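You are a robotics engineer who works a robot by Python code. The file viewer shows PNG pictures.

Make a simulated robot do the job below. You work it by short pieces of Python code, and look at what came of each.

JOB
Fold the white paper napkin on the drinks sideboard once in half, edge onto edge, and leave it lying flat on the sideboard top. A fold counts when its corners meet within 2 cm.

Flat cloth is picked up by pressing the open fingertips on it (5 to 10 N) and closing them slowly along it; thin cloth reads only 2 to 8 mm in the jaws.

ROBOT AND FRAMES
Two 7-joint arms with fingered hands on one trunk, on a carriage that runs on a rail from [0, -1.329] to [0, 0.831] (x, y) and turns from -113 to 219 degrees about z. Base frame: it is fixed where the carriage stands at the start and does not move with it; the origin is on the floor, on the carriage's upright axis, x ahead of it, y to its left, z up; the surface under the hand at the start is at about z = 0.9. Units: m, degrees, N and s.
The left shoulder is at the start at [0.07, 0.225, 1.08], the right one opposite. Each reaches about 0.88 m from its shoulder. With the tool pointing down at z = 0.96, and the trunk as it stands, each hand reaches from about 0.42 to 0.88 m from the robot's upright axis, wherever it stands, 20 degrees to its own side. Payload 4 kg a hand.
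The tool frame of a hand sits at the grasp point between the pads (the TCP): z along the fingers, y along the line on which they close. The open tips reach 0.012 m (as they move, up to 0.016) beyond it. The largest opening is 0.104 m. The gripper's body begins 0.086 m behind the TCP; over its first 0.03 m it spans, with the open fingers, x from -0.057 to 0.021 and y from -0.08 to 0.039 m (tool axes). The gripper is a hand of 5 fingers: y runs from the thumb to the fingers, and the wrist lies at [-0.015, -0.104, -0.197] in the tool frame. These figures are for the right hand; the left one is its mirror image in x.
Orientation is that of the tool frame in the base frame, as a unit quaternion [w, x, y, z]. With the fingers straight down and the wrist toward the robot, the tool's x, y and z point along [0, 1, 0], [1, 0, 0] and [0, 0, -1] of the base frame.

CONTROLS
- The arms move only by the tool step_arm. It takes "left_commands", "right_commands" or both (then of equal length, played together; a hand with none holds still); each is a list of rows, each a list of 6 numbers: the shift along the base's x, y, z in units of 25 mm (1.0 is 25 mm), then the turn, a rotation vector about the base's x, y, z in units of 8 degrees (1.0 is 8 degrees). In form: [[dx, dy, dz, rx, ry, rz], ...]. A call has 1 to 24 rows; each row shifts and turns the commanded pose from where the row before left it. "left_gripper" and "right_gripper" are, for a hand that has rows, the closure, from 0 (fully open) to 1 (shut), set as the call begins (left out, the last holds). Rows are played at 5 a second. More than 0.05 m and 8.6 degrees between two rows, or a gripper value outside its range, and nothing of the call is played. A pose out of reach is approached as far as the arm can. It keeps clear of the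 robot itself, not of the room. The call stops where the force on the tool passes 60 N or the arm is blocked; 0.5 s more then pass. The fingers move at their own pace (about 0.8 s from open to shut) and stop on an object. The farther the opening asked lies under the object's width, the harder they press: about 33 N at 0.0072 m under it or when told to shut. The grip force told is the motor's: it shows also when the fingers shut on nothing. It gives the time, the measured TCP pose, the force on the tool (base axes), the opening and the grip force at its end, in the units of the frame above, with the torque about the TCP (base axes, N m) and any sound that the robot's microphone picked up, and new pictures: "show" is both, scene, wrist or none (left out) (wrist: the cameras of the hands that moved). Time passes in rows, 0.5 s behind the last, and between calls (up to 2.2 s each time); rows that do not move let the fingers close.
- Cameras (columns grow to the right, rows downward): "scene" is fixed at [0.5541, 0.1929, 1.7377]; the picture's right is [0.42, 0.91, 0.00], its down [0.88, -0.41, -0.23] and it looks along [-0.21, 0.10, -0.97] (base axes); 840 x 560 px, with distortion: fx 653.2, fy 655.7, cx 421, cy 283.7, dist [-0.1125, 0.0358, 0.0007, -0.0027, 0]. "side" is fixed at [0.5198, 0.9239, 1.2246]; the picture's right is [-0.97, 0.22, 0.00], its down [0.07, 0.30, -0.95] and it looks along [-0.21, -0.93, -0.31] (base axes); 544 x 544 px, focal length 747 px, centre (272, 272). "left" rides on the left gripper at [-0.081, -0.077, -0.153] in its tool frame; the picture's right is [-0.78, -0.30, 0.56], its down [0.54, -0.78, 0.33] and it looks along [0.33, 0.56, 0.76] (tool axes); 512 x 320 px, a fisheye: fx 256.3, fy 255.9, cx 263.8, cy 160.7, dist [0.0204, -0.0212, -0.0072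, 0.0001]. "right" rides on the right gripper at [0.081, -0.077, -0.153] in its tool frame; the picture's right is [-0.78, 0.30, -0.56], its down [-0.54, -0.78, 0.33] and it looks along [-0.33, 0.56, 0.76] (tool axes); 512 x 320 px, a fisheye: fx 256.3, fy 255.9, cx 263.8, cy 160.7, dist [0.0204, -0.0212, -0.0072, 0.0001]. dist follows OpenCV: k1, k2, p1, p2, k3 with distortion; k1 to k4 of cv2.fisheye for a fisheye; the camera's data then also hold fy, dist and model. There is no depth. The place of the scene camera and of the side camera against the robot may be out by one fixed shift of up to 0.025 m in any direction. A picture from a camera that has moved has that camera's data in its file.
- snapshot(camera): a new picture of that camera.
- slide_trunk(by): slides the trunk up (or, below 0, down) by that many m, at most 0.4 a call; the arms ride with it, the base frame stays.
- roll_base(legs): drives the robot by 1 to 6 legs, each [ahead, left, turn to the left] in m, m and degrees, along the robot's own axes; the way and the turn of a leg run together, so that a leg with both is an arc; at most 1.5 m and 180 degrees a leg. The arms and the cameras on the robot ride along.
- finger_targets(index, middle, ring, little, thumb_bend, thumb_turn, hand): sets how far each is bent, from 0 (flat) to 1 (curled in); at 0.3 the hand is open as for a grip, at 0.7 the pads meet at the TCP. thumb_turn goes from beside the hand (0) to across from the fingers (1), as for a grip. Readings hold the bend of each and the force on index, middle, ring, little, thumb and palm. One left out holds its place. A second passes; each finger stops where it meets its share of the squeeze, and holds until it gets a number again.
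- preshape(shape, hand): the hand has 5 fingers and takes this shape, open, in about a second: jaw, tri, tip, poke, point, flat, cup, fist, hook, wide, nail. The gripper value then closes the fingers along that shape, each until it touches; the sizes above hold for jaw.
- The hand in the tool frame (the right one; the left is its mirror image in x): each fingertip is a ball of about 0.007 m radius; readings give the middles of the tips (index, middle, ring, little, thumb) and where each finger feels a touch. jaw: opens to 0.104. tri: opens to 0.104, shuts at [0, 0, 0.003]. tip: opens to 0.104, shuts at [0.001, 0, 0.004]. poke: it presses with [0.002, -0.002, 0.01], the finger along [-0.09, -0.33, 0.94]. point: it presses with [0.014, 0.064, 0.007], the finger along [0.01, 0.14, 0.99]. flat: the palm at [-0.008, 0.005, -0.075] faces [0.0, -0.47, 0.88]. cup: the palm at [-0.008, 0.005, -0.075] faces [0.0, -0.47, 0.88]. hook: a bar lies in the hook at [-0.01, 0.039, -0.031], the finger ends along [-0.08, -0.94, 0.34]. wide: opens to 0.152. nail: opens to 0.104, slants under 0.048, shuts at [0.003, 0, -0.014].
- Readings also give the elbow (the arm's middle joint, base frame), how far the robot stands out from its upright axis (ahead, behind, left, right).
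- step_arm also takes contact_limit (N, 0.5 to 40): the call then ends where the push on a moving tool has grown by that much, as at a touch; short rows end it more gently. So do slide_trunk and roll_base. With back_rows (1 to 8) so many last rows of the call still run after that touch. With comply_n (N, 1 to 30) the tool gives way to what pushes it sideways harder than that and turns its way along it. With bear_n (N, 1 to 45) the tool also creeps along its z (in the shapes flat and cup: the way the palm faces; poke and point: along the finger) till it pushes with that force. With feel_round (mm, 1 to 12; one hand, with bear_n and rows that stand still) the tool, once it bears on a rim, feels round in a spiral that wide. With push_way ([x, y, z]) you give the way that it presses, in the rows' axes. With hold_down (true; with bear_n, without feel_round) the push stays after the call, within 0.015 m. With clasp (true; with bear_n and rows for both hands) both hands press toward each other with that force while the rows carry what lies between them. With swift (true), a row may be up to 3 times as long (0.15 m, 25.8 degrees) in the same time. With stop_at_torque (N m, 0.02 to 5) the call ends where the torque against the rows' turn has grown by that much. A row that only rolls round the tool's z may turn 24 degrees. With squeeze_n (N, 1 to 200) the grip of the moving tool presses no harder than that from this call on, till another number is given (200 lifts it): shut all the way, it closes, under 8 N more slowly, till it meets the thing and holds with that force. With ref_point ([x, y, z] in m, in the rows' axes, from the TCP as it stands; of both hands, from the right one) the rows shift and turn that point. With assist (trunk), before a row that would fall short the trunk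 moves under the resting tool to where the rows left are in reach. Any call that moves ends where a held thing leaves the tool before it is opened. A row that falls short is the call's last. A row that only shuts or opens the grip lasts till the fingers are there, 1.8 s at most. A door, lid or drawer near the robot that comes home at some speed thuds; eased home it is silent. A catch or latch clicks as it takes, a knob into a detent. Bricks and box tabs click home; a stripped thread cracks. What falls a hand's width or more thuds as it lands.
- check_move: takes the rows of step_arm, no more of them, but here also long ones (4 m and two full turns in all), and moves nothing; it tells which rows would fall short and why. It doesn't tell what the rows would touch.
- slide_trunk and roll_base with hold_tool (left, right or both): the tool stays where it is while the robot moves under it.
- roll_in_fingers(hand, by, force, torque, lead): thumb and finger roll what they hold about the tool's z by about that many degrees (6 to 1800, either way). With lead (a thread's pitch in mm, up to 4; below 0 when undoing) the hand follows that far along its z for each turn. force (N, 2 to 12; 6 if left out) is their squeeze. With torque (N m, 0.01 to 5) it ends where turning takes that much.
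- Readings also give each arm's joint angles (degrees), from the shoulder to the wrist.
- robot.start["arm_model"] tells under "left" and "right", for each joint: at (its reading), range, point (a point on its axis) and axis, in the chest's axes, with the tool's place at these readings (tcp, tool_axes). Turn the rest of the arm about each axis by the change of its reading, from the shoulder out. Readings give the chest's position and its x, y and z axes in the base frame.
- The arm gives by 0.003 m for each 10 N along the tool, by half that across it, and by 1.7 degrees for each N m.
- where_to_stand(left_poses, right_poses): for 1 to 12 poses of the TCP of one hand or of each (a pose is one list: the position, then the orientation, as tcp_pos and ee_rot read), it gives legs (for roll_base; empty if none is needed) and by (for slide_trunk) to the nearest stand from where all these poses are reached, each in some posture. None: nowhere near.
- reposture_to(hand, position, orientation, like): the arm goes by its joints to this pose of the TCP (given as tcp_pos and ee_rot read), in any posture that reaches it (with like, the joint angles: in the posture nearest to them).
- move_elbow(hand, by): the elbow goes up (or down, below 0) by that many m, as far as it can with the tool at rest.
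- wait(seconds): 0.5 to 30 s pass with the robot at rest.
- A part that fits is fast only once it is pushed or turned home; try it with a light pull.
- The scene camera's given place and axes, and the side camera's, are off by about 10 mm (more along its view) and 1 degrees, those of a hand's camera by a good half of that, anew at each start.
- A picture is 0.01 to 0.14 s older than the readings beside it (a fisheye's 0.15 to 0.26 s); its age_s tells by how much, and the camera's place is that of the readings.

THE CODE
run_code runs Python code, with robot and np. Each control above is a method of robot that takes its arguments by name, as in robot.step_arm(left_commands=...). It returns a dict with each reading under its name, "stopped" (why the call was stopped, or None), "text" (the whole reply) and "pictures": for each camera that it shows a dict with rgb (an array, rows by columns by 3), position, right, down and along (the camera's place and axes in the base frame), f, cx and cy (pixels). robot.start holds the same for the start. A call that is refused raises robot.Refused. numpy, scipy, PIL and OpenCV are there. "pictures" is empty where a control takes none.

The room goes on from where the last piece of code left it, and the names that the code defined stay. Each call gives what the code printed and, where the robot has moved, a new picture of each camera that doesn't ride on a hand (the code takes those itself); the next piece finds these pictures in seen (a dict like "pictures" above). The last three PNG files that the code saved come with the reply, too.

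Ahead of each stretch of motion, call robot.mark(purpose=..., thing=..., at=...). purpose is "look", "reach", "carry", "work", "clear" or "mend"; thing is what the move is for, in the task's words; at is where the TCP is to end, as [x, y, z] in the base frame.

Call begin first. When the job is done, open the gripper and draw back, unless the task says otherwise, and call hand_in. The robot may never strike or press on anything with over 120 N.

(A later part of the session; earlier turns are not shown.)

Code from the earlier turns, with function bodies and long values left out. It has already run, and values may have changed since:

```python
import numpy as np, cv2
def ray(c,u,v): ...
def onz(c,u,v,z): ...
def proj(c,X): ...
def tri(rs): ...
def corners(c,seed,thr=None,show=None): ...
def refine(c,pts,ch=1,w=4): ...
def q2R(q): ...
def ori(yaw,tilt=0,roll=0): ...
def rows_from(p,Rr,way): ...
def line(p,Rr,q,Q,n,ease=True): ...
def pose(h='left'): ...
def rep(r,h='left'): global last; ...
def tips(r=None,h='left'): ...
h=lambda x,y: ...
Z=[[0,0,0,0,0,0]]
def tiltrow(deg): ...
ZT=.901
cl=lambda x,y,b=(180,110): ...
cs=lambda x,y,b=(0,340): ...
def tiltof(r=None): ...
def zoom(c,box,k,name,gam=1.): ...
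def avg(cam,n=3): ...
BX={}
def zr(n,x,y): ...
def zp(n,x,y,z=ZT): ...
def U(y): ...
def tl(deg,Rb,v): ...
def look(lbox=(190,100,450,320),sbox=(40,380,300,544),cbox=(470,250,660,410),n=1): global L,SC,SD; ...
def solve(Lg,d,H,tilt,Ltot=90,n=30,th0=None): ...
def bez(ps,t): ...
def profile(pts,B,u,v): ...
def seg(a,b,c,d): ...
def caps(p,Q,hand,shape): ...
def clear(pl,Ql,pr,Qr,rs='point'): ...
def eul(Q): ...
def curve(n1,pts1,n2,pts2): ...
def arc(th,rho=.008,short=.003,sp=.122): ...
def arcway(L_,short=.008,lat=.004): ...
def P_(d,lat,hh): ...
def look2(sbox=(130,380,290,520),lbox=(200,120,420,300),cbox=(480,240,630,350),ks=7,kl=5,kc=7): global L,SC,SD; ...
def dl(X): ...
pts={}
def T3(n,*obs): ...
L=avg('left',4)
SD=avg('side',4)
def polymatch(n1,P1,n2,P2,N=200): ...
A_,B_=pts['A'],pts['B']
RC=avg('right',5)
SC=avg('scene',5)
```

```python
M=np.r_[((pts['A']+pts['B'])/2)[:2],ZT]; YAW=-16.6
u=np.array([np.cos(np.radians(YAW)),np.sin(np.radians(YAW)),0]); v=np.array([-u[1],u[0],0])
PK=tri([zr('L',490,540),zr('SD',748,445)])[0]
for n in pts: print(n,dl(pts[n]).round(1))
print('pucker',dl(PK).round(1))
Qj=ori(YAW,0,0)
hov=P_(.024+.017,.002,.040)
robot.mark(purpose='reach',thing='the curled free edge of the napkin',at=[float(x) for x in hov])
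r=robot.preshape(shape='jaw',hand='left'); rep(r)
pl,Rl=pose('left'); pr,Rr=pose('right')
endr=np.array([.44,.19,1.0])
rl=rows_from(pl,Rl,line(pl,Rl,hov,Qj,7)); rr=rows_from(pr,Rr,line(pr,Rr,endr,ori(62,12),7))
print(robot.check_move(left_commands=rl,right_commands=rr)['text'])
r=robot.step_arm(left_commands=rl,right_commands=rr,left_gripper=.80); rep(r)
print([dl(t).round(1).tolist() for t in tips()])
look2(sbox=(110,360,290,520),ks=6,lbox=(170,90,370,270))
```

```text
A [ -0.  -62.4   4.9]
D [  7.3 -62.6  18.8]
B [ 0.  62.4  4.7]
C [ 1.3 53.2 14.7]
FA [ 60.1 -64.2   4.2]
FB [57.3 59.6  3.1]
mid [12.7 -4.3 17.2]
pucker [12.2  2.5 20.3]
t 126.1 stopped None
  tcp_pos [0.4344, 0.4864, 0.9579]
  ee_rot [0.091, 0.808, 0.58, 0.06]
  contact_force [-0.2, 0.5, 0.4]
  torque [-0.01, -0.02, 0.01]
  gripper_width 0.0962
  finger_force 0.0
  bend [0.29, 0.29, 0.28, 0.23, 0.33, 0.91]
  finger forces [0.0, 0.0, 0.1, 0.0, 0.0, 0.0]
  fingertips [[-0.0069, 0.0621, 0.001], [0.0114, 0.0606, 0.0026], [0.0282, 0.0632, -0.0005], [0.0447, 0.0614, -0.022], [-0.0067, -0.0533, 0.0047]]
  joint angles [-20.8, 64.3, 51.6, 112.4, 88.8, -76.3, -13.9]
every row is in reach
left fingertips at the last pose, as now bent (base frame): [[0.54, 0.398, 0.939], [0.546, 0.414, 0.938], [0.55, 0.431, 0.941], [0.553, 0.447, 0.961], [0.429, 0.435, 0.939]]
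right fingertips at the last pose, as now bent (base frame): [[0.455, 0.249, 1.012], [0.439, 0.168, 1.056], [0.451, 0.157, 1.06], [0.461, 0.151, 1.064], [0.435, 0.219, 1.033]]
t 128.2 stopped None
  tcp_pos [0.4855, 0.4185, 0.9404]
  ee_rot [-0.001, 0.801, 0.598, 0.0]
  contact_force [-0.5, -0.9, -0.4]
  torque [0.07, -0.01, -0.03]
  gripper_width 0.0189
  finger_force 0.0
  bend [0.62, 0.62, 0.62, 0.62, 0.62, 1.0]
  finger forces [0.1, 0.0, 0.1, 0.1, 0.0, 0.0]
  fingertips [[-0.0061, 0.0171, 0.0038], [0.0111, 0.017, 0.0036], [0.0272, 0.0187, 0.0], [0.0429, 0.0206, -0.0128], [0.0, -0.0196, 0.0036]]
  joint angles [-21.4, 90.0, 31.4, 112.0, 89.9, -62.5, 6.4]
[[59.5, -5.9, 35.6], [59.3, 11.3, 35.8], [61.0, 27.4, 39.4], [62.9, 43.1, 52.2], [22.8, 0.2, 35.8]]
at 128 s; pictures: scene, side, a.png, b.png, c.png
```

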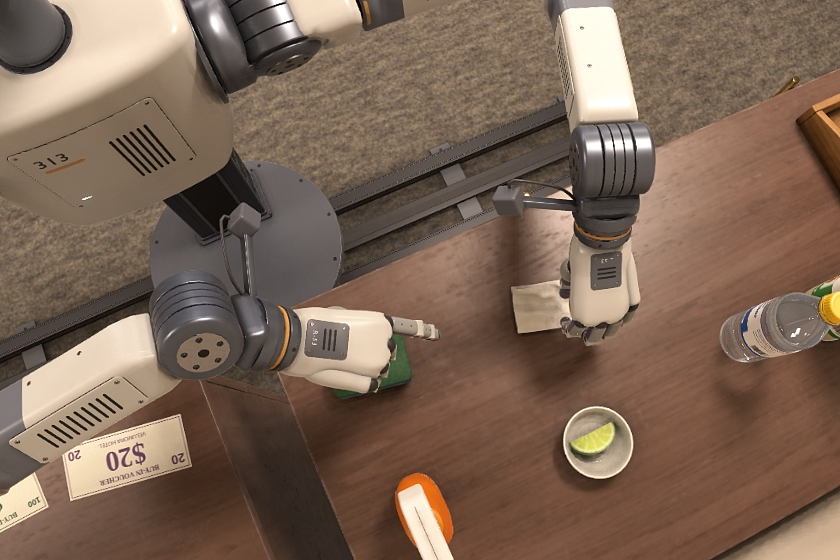

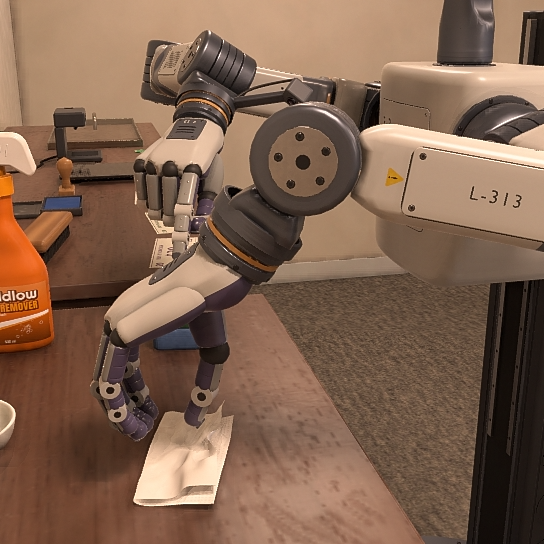

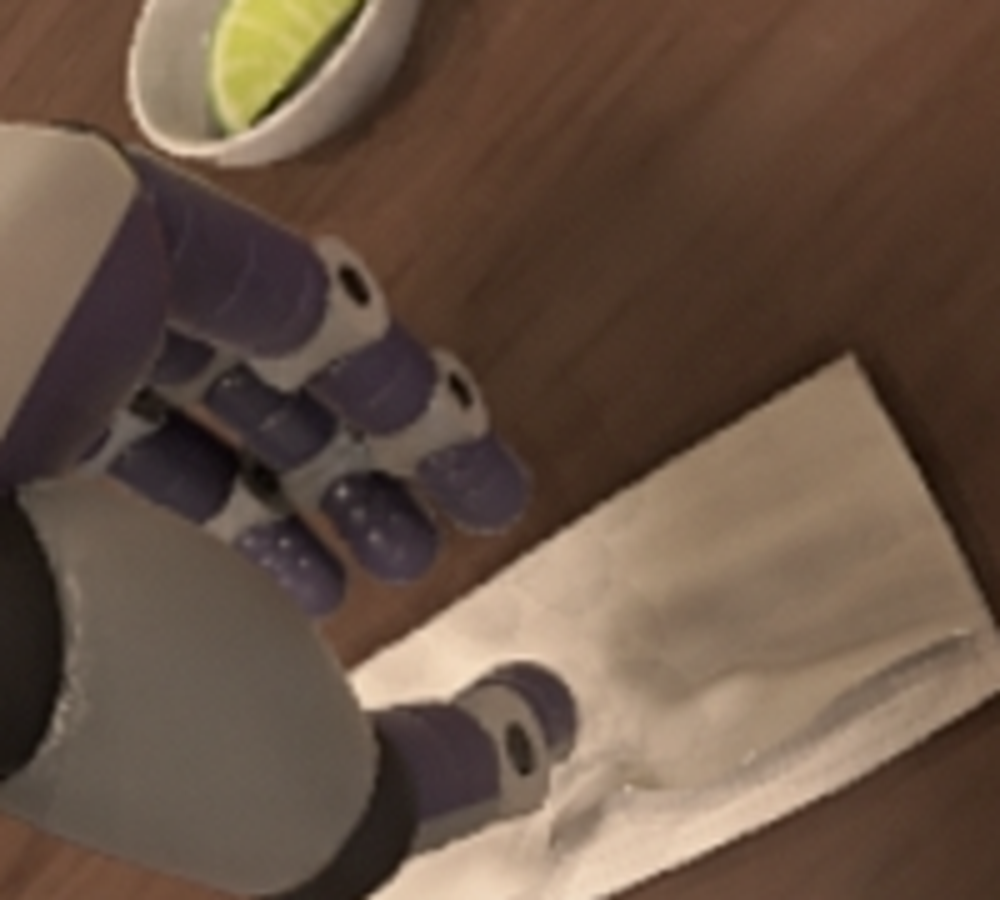

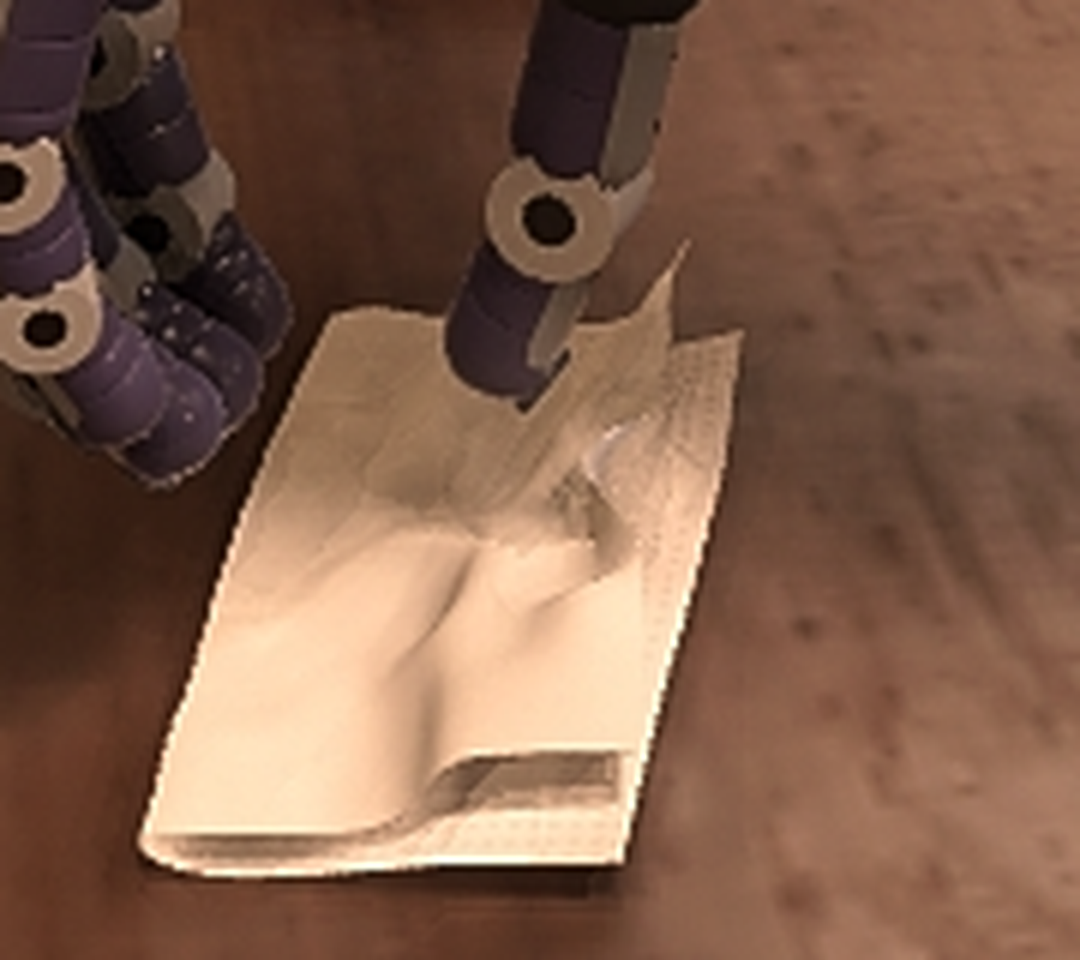

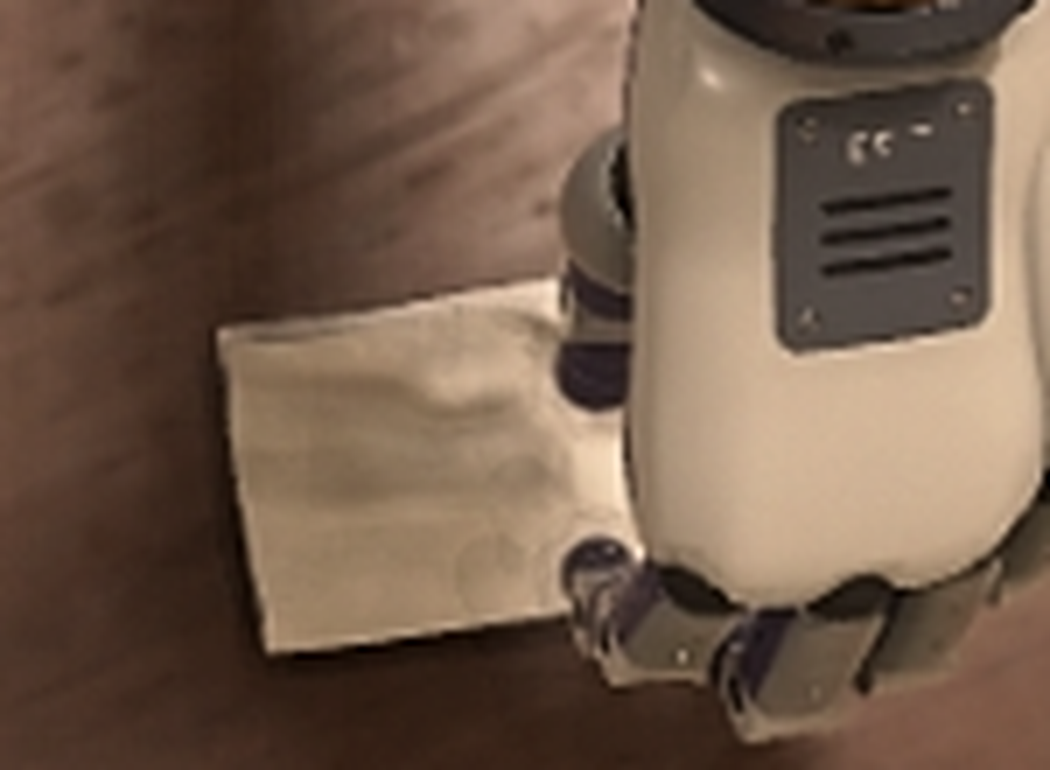

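```python
TH=np.array([0,-.0172,.0036])
def tcp_for(d,lat,h,Q=None): 
    Q=Q or Qj
    return P_(d,lat,h)-Q.apply(TH)
pl,Rl=pose('left')
path=[(.022,.030),(.018,.0255),(.013,.0215),(.009,.0175),(.006,.0135),(.0042,.010),(.0035,.0075)]
way=[(tcp_for(d,.001,h),Qj) for d,h in path]
robot.mark(purpose='work',thing='press the curled edge of the napkin flat',at=[float(x) for x in way[-1][0]])
r=robot.step_arm(left_commands=rows_from(pl,Rl,way),left_gripper=.84,contact_limit=5); rep(r)
print([dl(t).round(1).tolist() for t in tips()])
look2(sbox=(110,380,290,530),ks=6,lbox=(170,90,370,270))
RC=avg('right',2); q=proj(RC,P_(.03,0,0))[0].astype(int); BX['RC']=((q[0]-55,q[1]-50,q[0]+55,q[1]+50),9); zoom(RC,*BX['RC'],'c.png',1.0)
```

```text
t 130.4 stopped None
  tcp_pos [0.4638, 0.4273, 0.9131]
  ee_rot [0.002, 0.802, 0.597, 0.001]
  contact_force [-0.1, 0.2, 1.6]
  torque [0.0, 0.02, 0.0]
  gripper_width 0.0157
  finger_force 0.2
  bend [0.64, 0.64, 0.64, 0.63, 0.64, 1.0]
  finger forces [0.0, 0.0, 0.1, 0.0, 0.0, 0.0]
  fingertips [[-0.0056, 0.015, 0.0039], [0.0107, 0.0151, 0.0034], [0.0267, 0.016, -0.0001], [0.0429, 0.0187, -0.0115], [-0.0001, -0.0156, 0.0036]]
  joint angles [-21.5, 81.0, 32.8, 115.0, 84.4, -66.5, 4.2]
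[[34.1, -3.2, 8.3], [34.2, 13.1, 8.8], [35.1, 29.1, 12.2], [37.8, 45.3, 23.6], [3.5, 2.4, 8.4]]
at 130 s; pictures: scene, side, a.png, b.png, c.png
```

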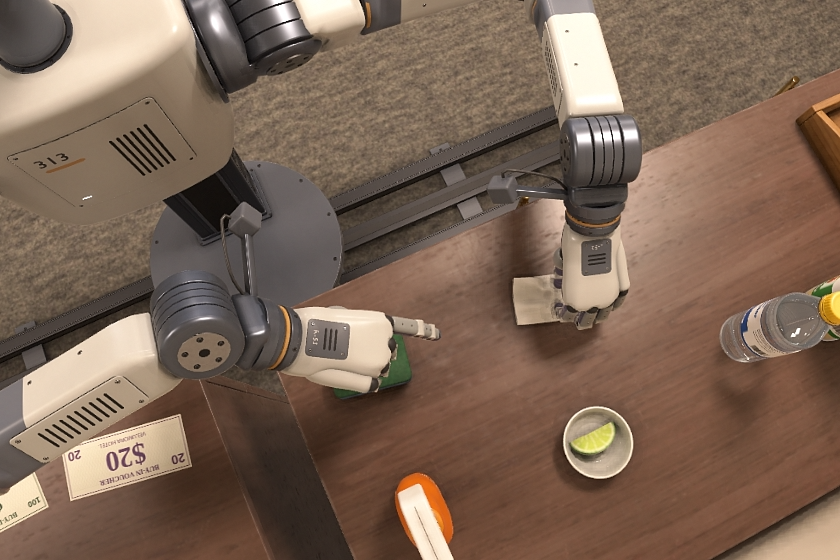

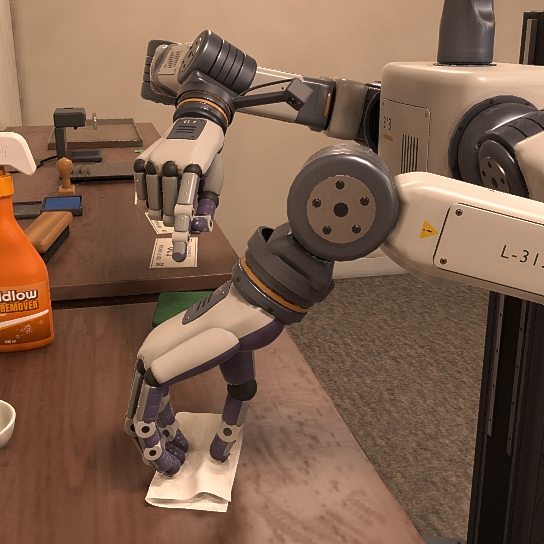

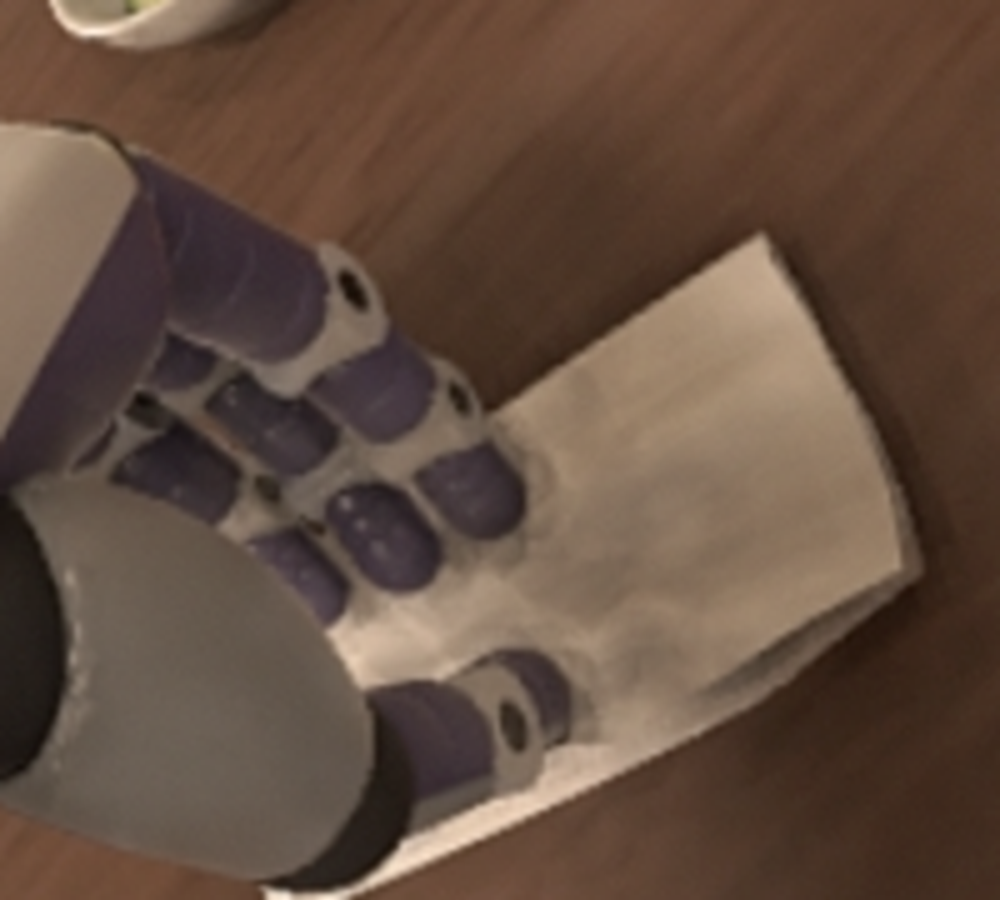

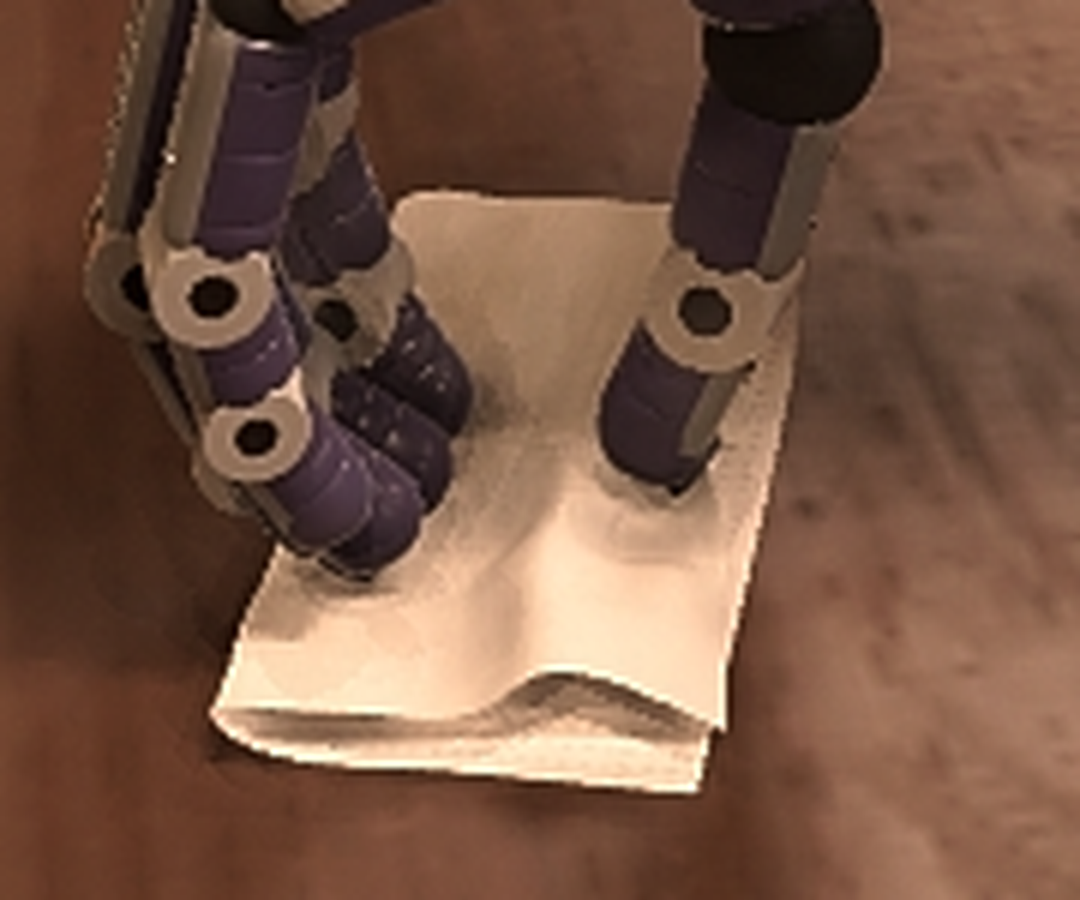

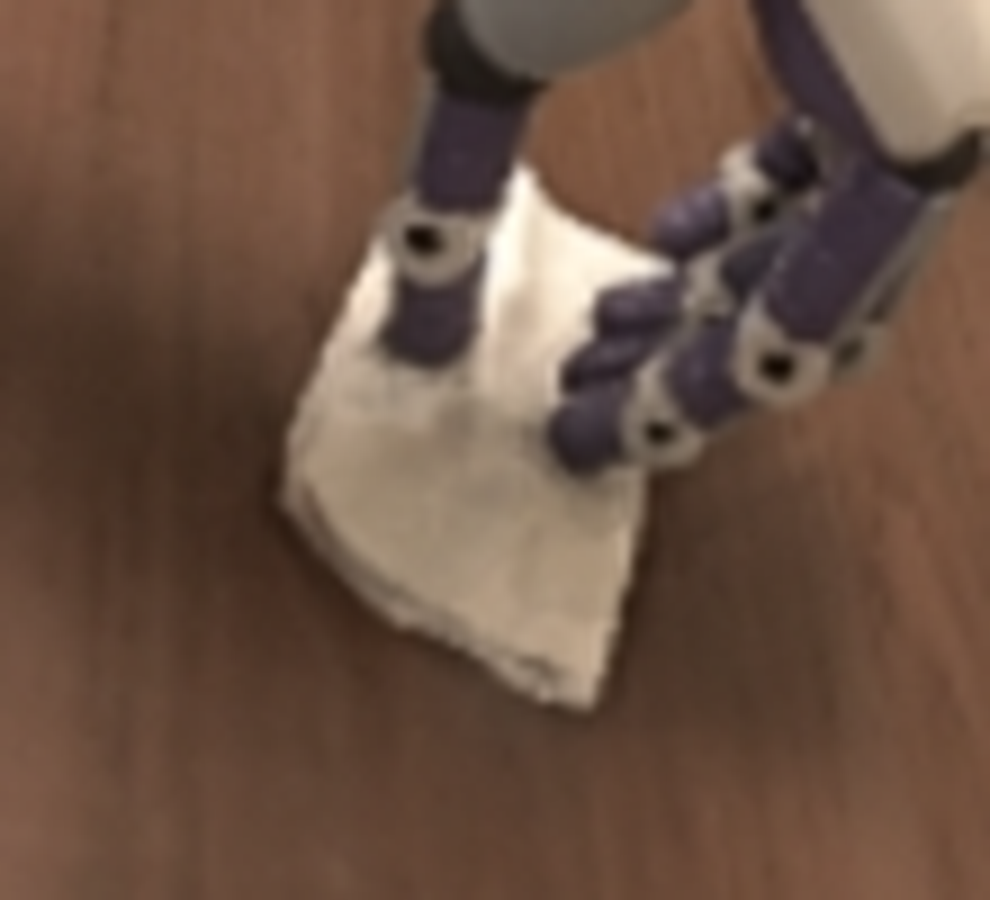

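```python
pl,Rl=pose('left')
FT=np.array([0,.015,.0037])
f0=pl+Rl.apply(FT)
Q1=ori(YAW,-3.5,0)
f1=f0+[0,0,-.0016]
p1=f1-Q1.apply(FT)
r=robot.step_arm(left_commands=rows_from(pl,Rl,line(pl,Rl,p1,Q1,2,ease=False)),contact_limit=6); rep(r)
print([dl(t).round(1).tolist() for t in tips()])
pl,Rl=pose('left')
r=robot.step_arm(left_commands=rows_from(pl,Rl,[(pl-u*.005,Rl)]),left_gripper=.745); rep(r)
print([dl(t).round(1).tolist() for t in tips()])
def look3(c=None):
    global RC
    look2(sbox=(110,380,290,530),ks=6,lbox=(170,90,390,280))
    RC=avg('right',2); q=proj(RC,P_(.02,0,0) if c is None else c)[0].astype(int); BX['RC']=((q[0]-55,q[1]-50,q[0]+55,q[1]+50),9); zoom(RC,*BX['RC'],'c.png',1.0)
look3()
```

```text
t 131.1 stopped None
  tcp_pos [0.4641, 0.427, 0.9134]
  ee_rot [-0.024, 0.801, 0.598, -0.016]
  contact_force [2.1, 0.1, 3.8]
  torque [-0.03, -0.04, 0.02]
  gripper_width 0.0158
  finger_force 0.0
  bend [0.64, 0.64, 0.64, 0.63, 0.64, 1.0]
  finger forces [0.1, 0.0, 0.0, 0.1, 0.0, 0.0]
  fingertips [[-0.0056, 0.015, 0.0039], [0.0107, 0.0151, 0.0034], [0.0267, 0.016, -0.0001], [0.0429, 0.0187, -0.0115], [-0.0001, -0.0156, 0.0036]]
  joint angles [-21.6, 85.4, 30.9, 113.5, 86.7, -66.6, 5.2]
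[[34.2, -3.3, 7.6], [34.3, 13.0, 8.2], [35.4, 29.0, 11.7], [38.7, 45.1, 22.9], [3.7, 2.1, 9.7]]
t 131.8 stopped None
  tcp_pos [0.4602, 0.4291, 0.9126]
  ee_rot [-0.027, 0.801, 0.598, -0.019]
  contact_force [-0.8, 0.5, 2.9]
  torque [-0.04, -0.04, 0.01]
  gripper_width 0.0281
  finger_force 0.0
  bend [0.59, 0.58, 0.6, 0.6, 0.61, 1.0]
  finger forces [0.1, 0.0, 0.0, 0.0, 0.0, 0.1]
  fingertips [[-0.0058, 0.0216, 0.0041], [0.0104, 0.0227, 0.0027], [0.0273, 0.0211, 0.0007], [0.0428, 0.0228, -0.0115], [0.0001, -0.0209, 0.0027]]
  joint angles [-21.3, 84.1, 31.6, 114.0, 86.2, -68.4, 5.0]
[[36.4, -2.6, 6.1], [37.6, 13.6, 7.4], [36.1, 30.5, 9.6], [38.5, 46.0, 21.7], [-5.9, 3.2, 10.3]]
at 132 s; pictures: scene, side, a.png, b.png, c.png
```

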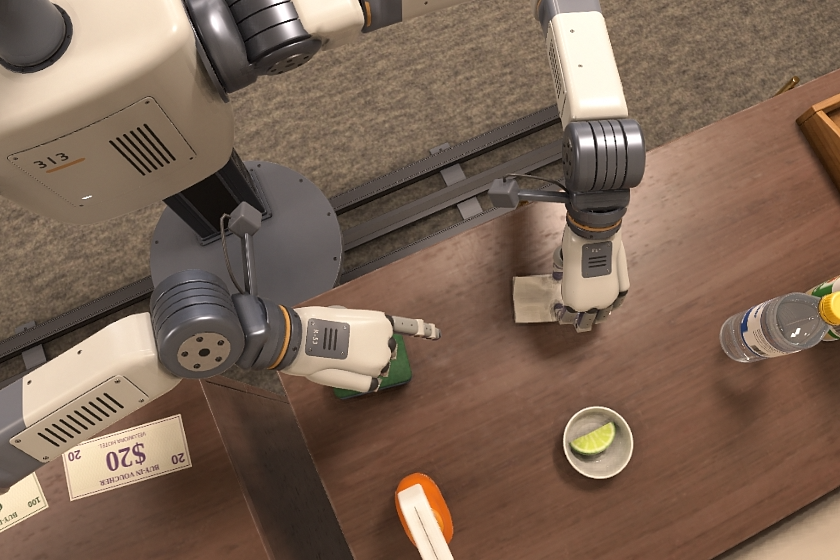

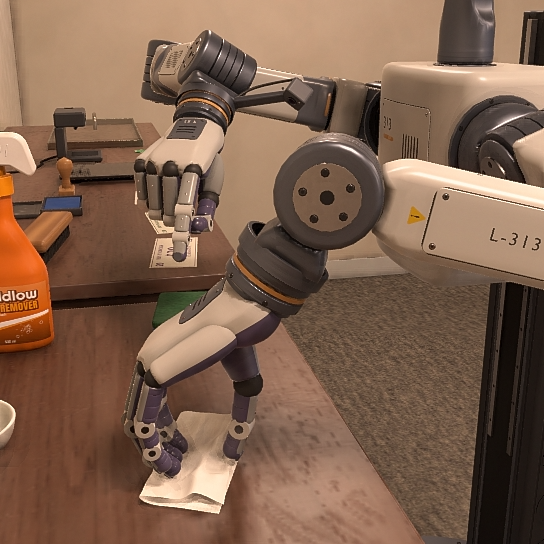

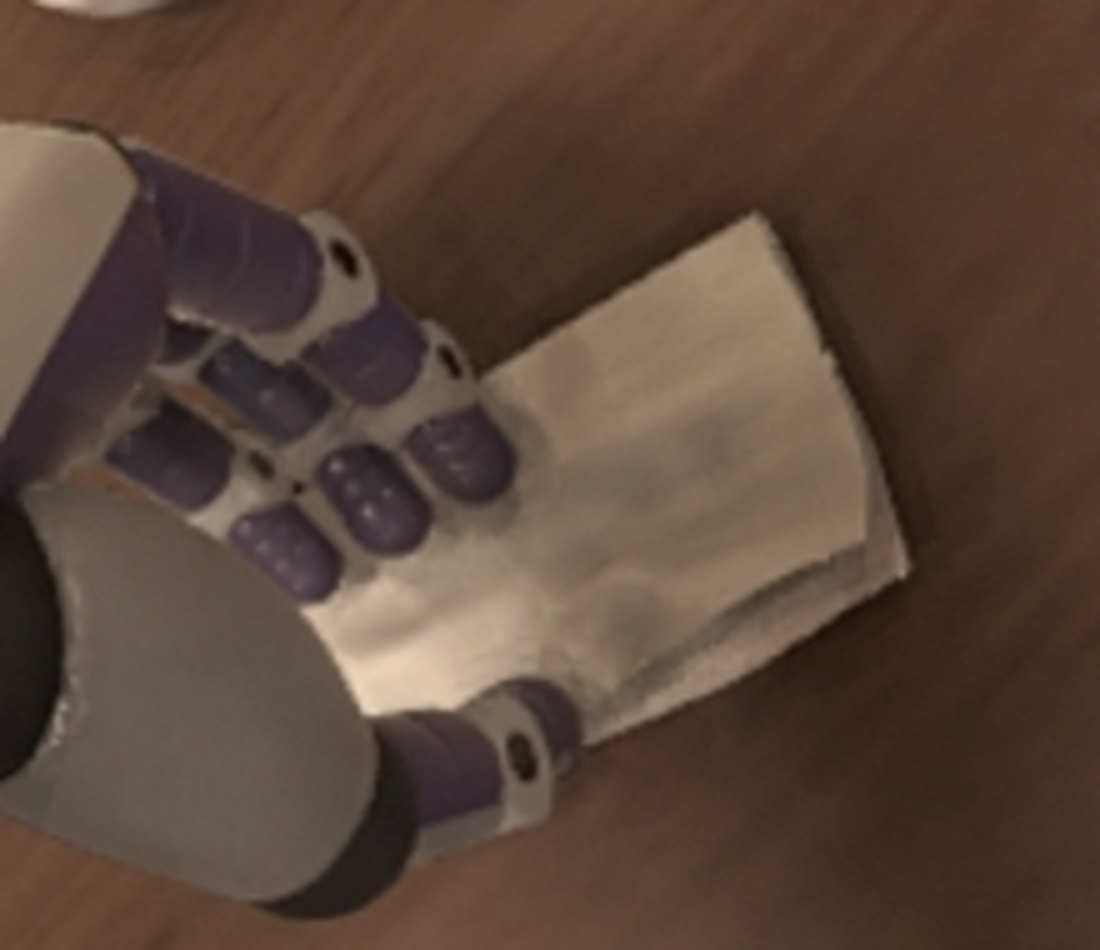

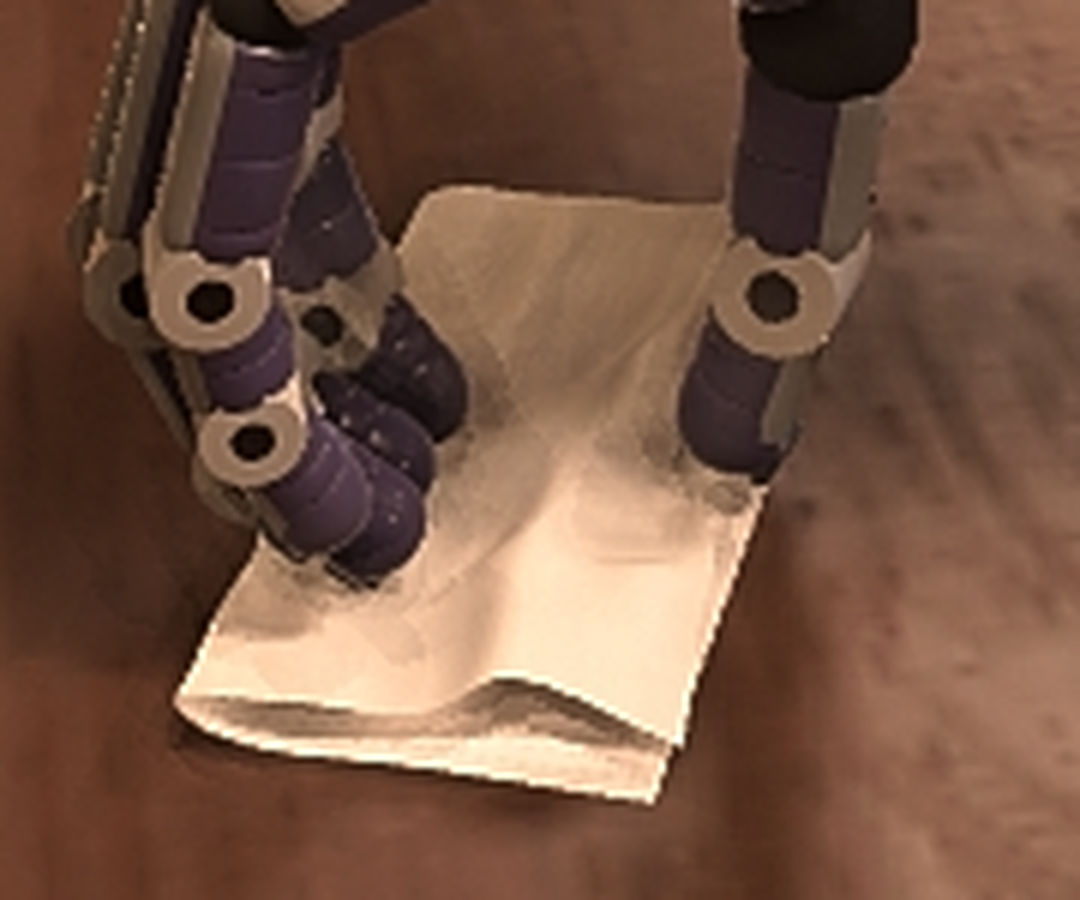

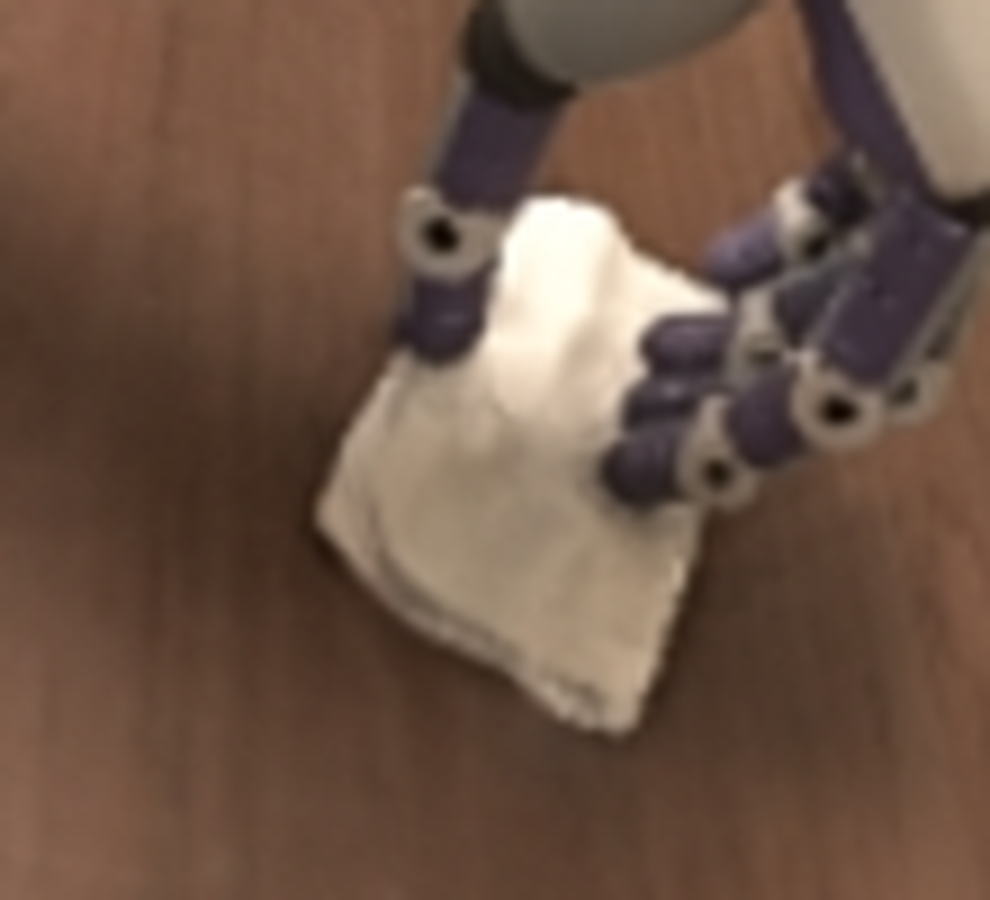

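```python
pl,Rl=pose('left')
FT=np.array([0,.022,.0037])
f0=pl+Rl.apply(FT)
Q1=ori(YAW,1.5,0)
p1=f0+[0,0,-.0008]-Q1.apply(FT)
r=robot.step_arm(left_commands=rows_from(pl,Rl,line(pl,Rl,p1,Q1,3,ease=False))+Z*2,contact_limit=8); rep(r)
print([dl(t).round(1).tolist() for t in tips()])
look3()
```

```text
t 133.4 stopped None
  tcp_pos [0.4594, 0.4292, 0.9103]
  ee_rot [0.01, 0.802, 0.598, 0.01]
  contact_force [1.7, 0.1, 3.0]
  torque [0.0, 0.01, 0.0]
  gripper_width 0.0175
  finger_force 1.5
  bend [0.63, 0.62, 0.65, 0.65, 0.65, 1.0]
  finger forces [0.0, 0.0, 0.0, 0.0, 0.0, 0.1]
  fingertips [[-0.0057, 0.0167, 0.0032], [0.0114, 0.0183, 0.0035], [0.0266, 0.014, -0.0003], [0.0417, 0.0165, -0.012], [0.0006, -0.0092, 0.0018]]
  joint angles [-21.0, 77.4, 34.2, 116.4, 82.6, -68.0, 3.2]
[[31.1, -2.7, 6.5], [32.7, 14.4, 6.4], [28.3, 29.6, 10.1], [30.4, 44.7, 21.9], [5.2, 3.6, 7.2]]
at 133 s; pictures: scene, side, a.png, b.png, c.png
```

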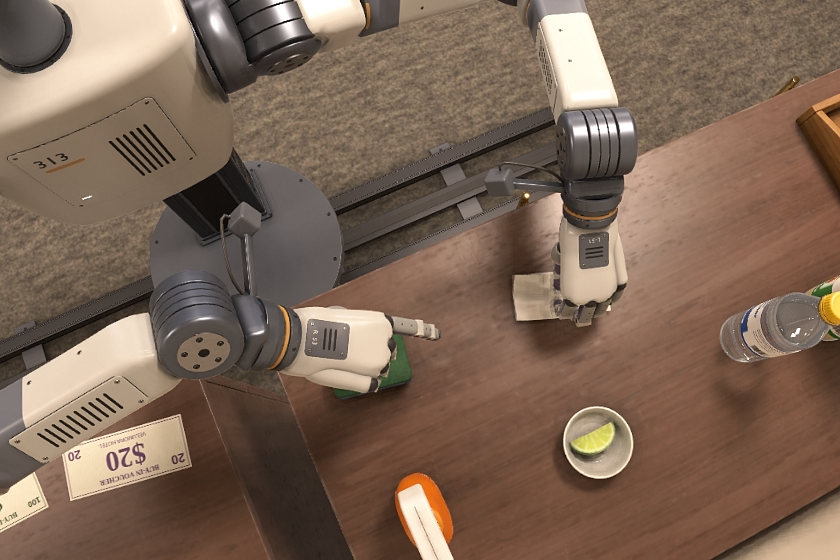

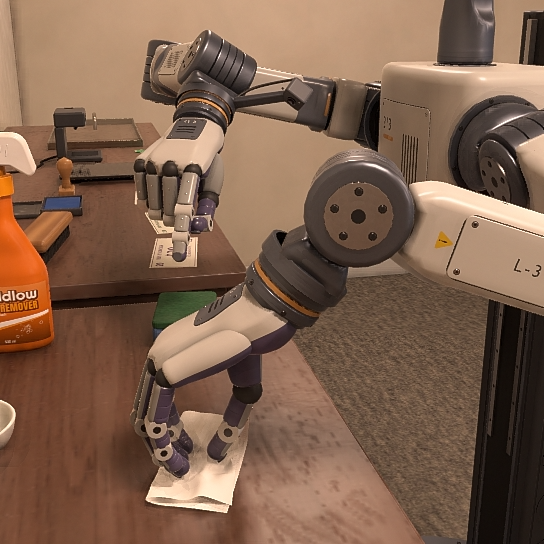

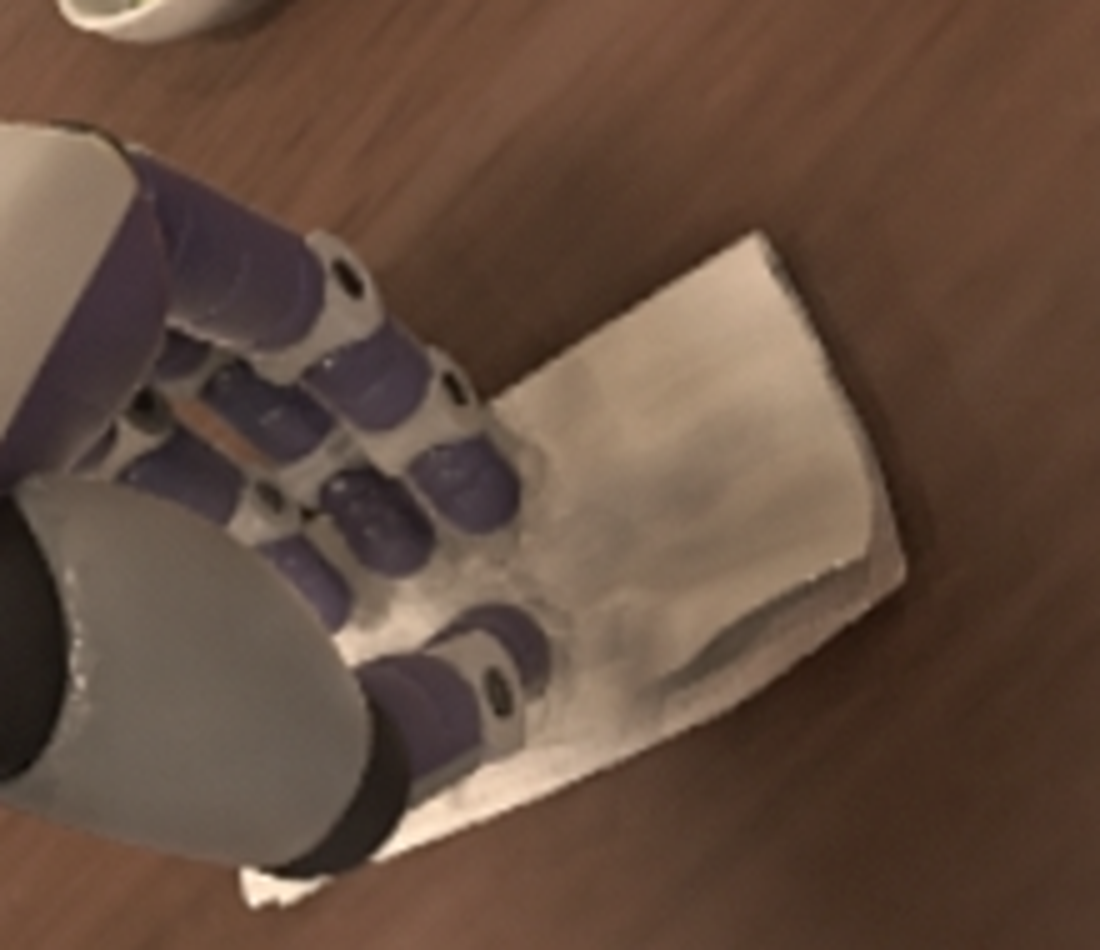

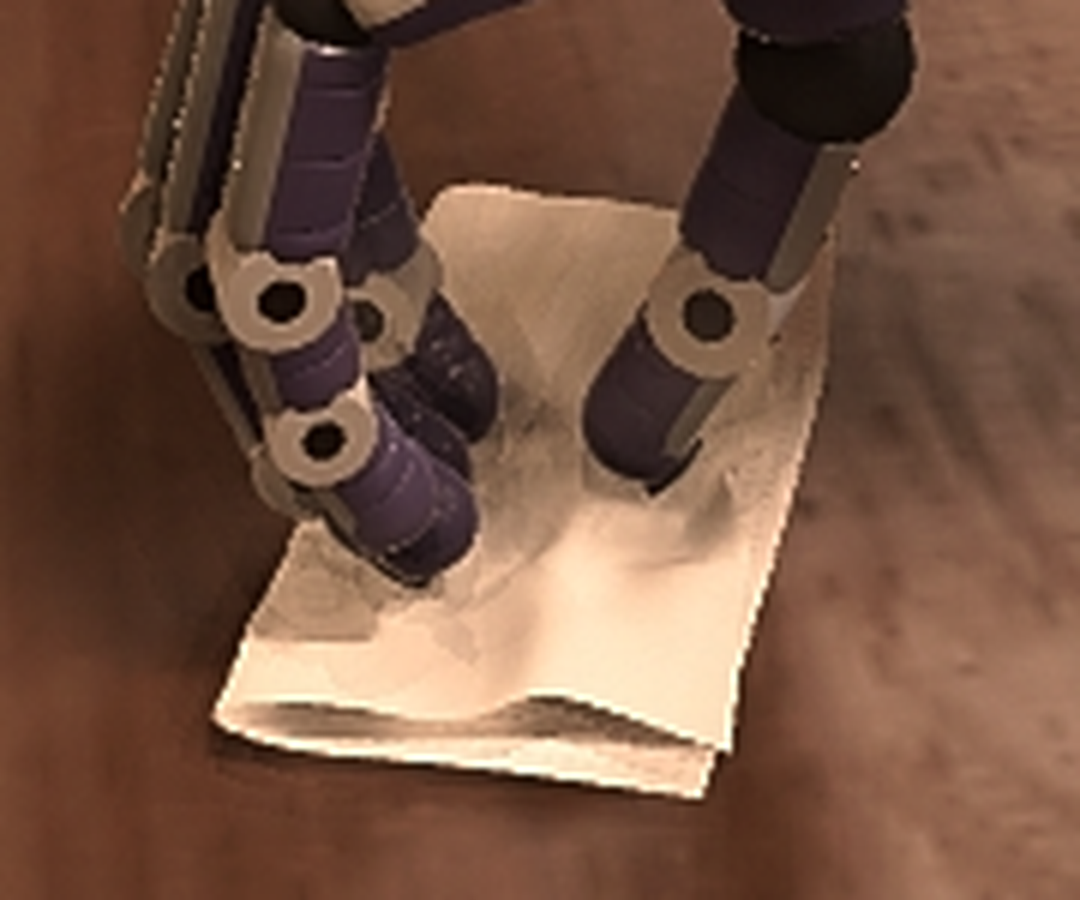

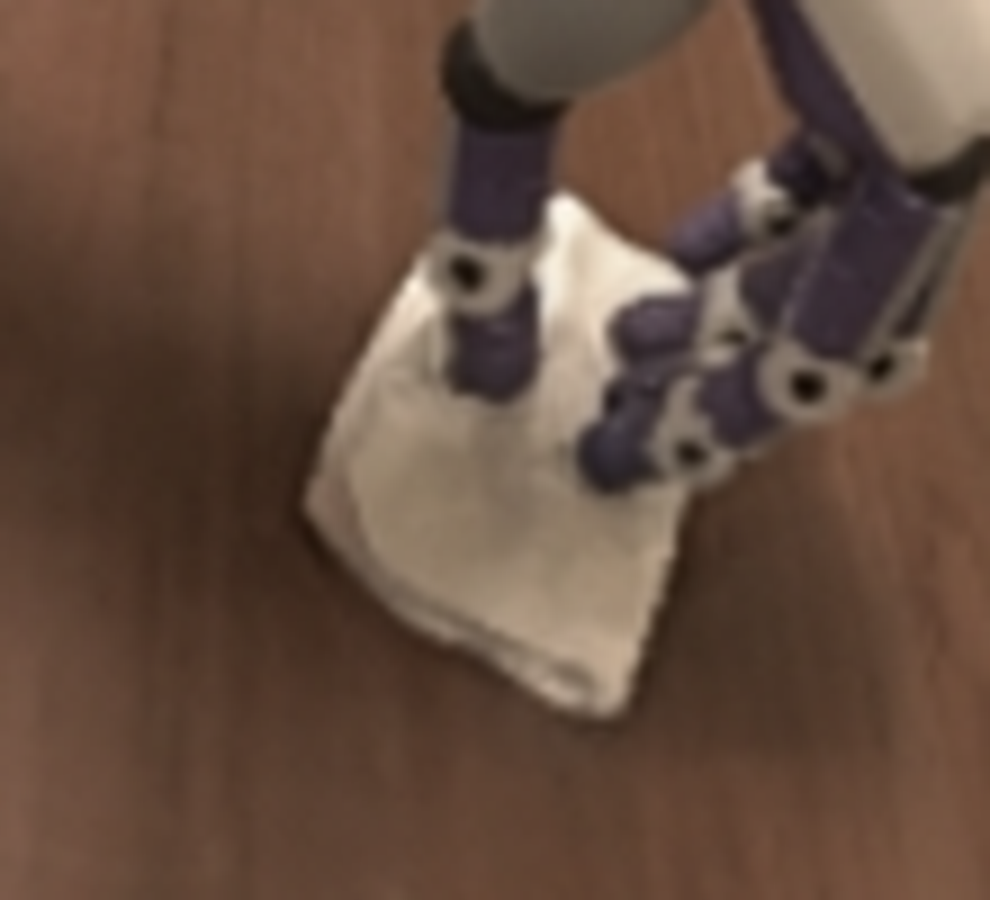

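```python
pl,Rl=pose('left')
YJ=YAW-4
Qj=ori(YJ,0,0)
hv=tcp_for(.006,-.054,.040,Qj)
way=[(pl+[0,0,.005],Rl),(pl+[0,0,.014],Rl),(pl+[0,0,.025]+(hv-pl)*np.array([.1,.1,0]),Rl)]
way+=line(way[-1][0],Rl,hv,Qj,4,ease=False)
robot.mark(purpose='reach',thing='the curled right corner of the napkin',at=[float(x) for x in hv])
r=robot.step_arm(left_commands=rows_from(pl,Rl,way)); rep(r)
print([dl(t).round(1).tolist() for t in tips()])
look3()
```

```text
t 135.3 stopped None
  tcp_pos [0.4524, 0.3698, 0.9427]
  ee_rot [0.0, 0.822, 0.57, -0.002]
  contact_force [0.2, 0.1, 0.6]
  torque [0.02, 0.05, 0.03]
  gripper_width 0.0245
  finger_force 0.0
  bend [0.6, 0.6, 0.6, 0.6, 0.61, 1.0]
  finger forces [0.0, 0.1, 0.0, 0.1, 0.1, 0.1]
  fingertips [[-0.0061, 0.0201, 0.0042], [0.0121, 0.0202, 0.0034], [0.0276, 0.0205, -0.0005], [0.0424, 0.0228, -0.0123], [0.0004, -0.0203, 0.0034]]
  joint angles [-18.3, 86.4, 31.8, 122.1, 87.7, -66.9, 11.2]
[[44.2, -63.4, 37.5], [45.5, -45.2, 38.2], [46.9, -29.8, 42.1], [50.2, -15.1, 53.8], [4.3, -54.1, 38.3]]
at 135 s; pictures: scene, side, a.png, b.png, c.png
```

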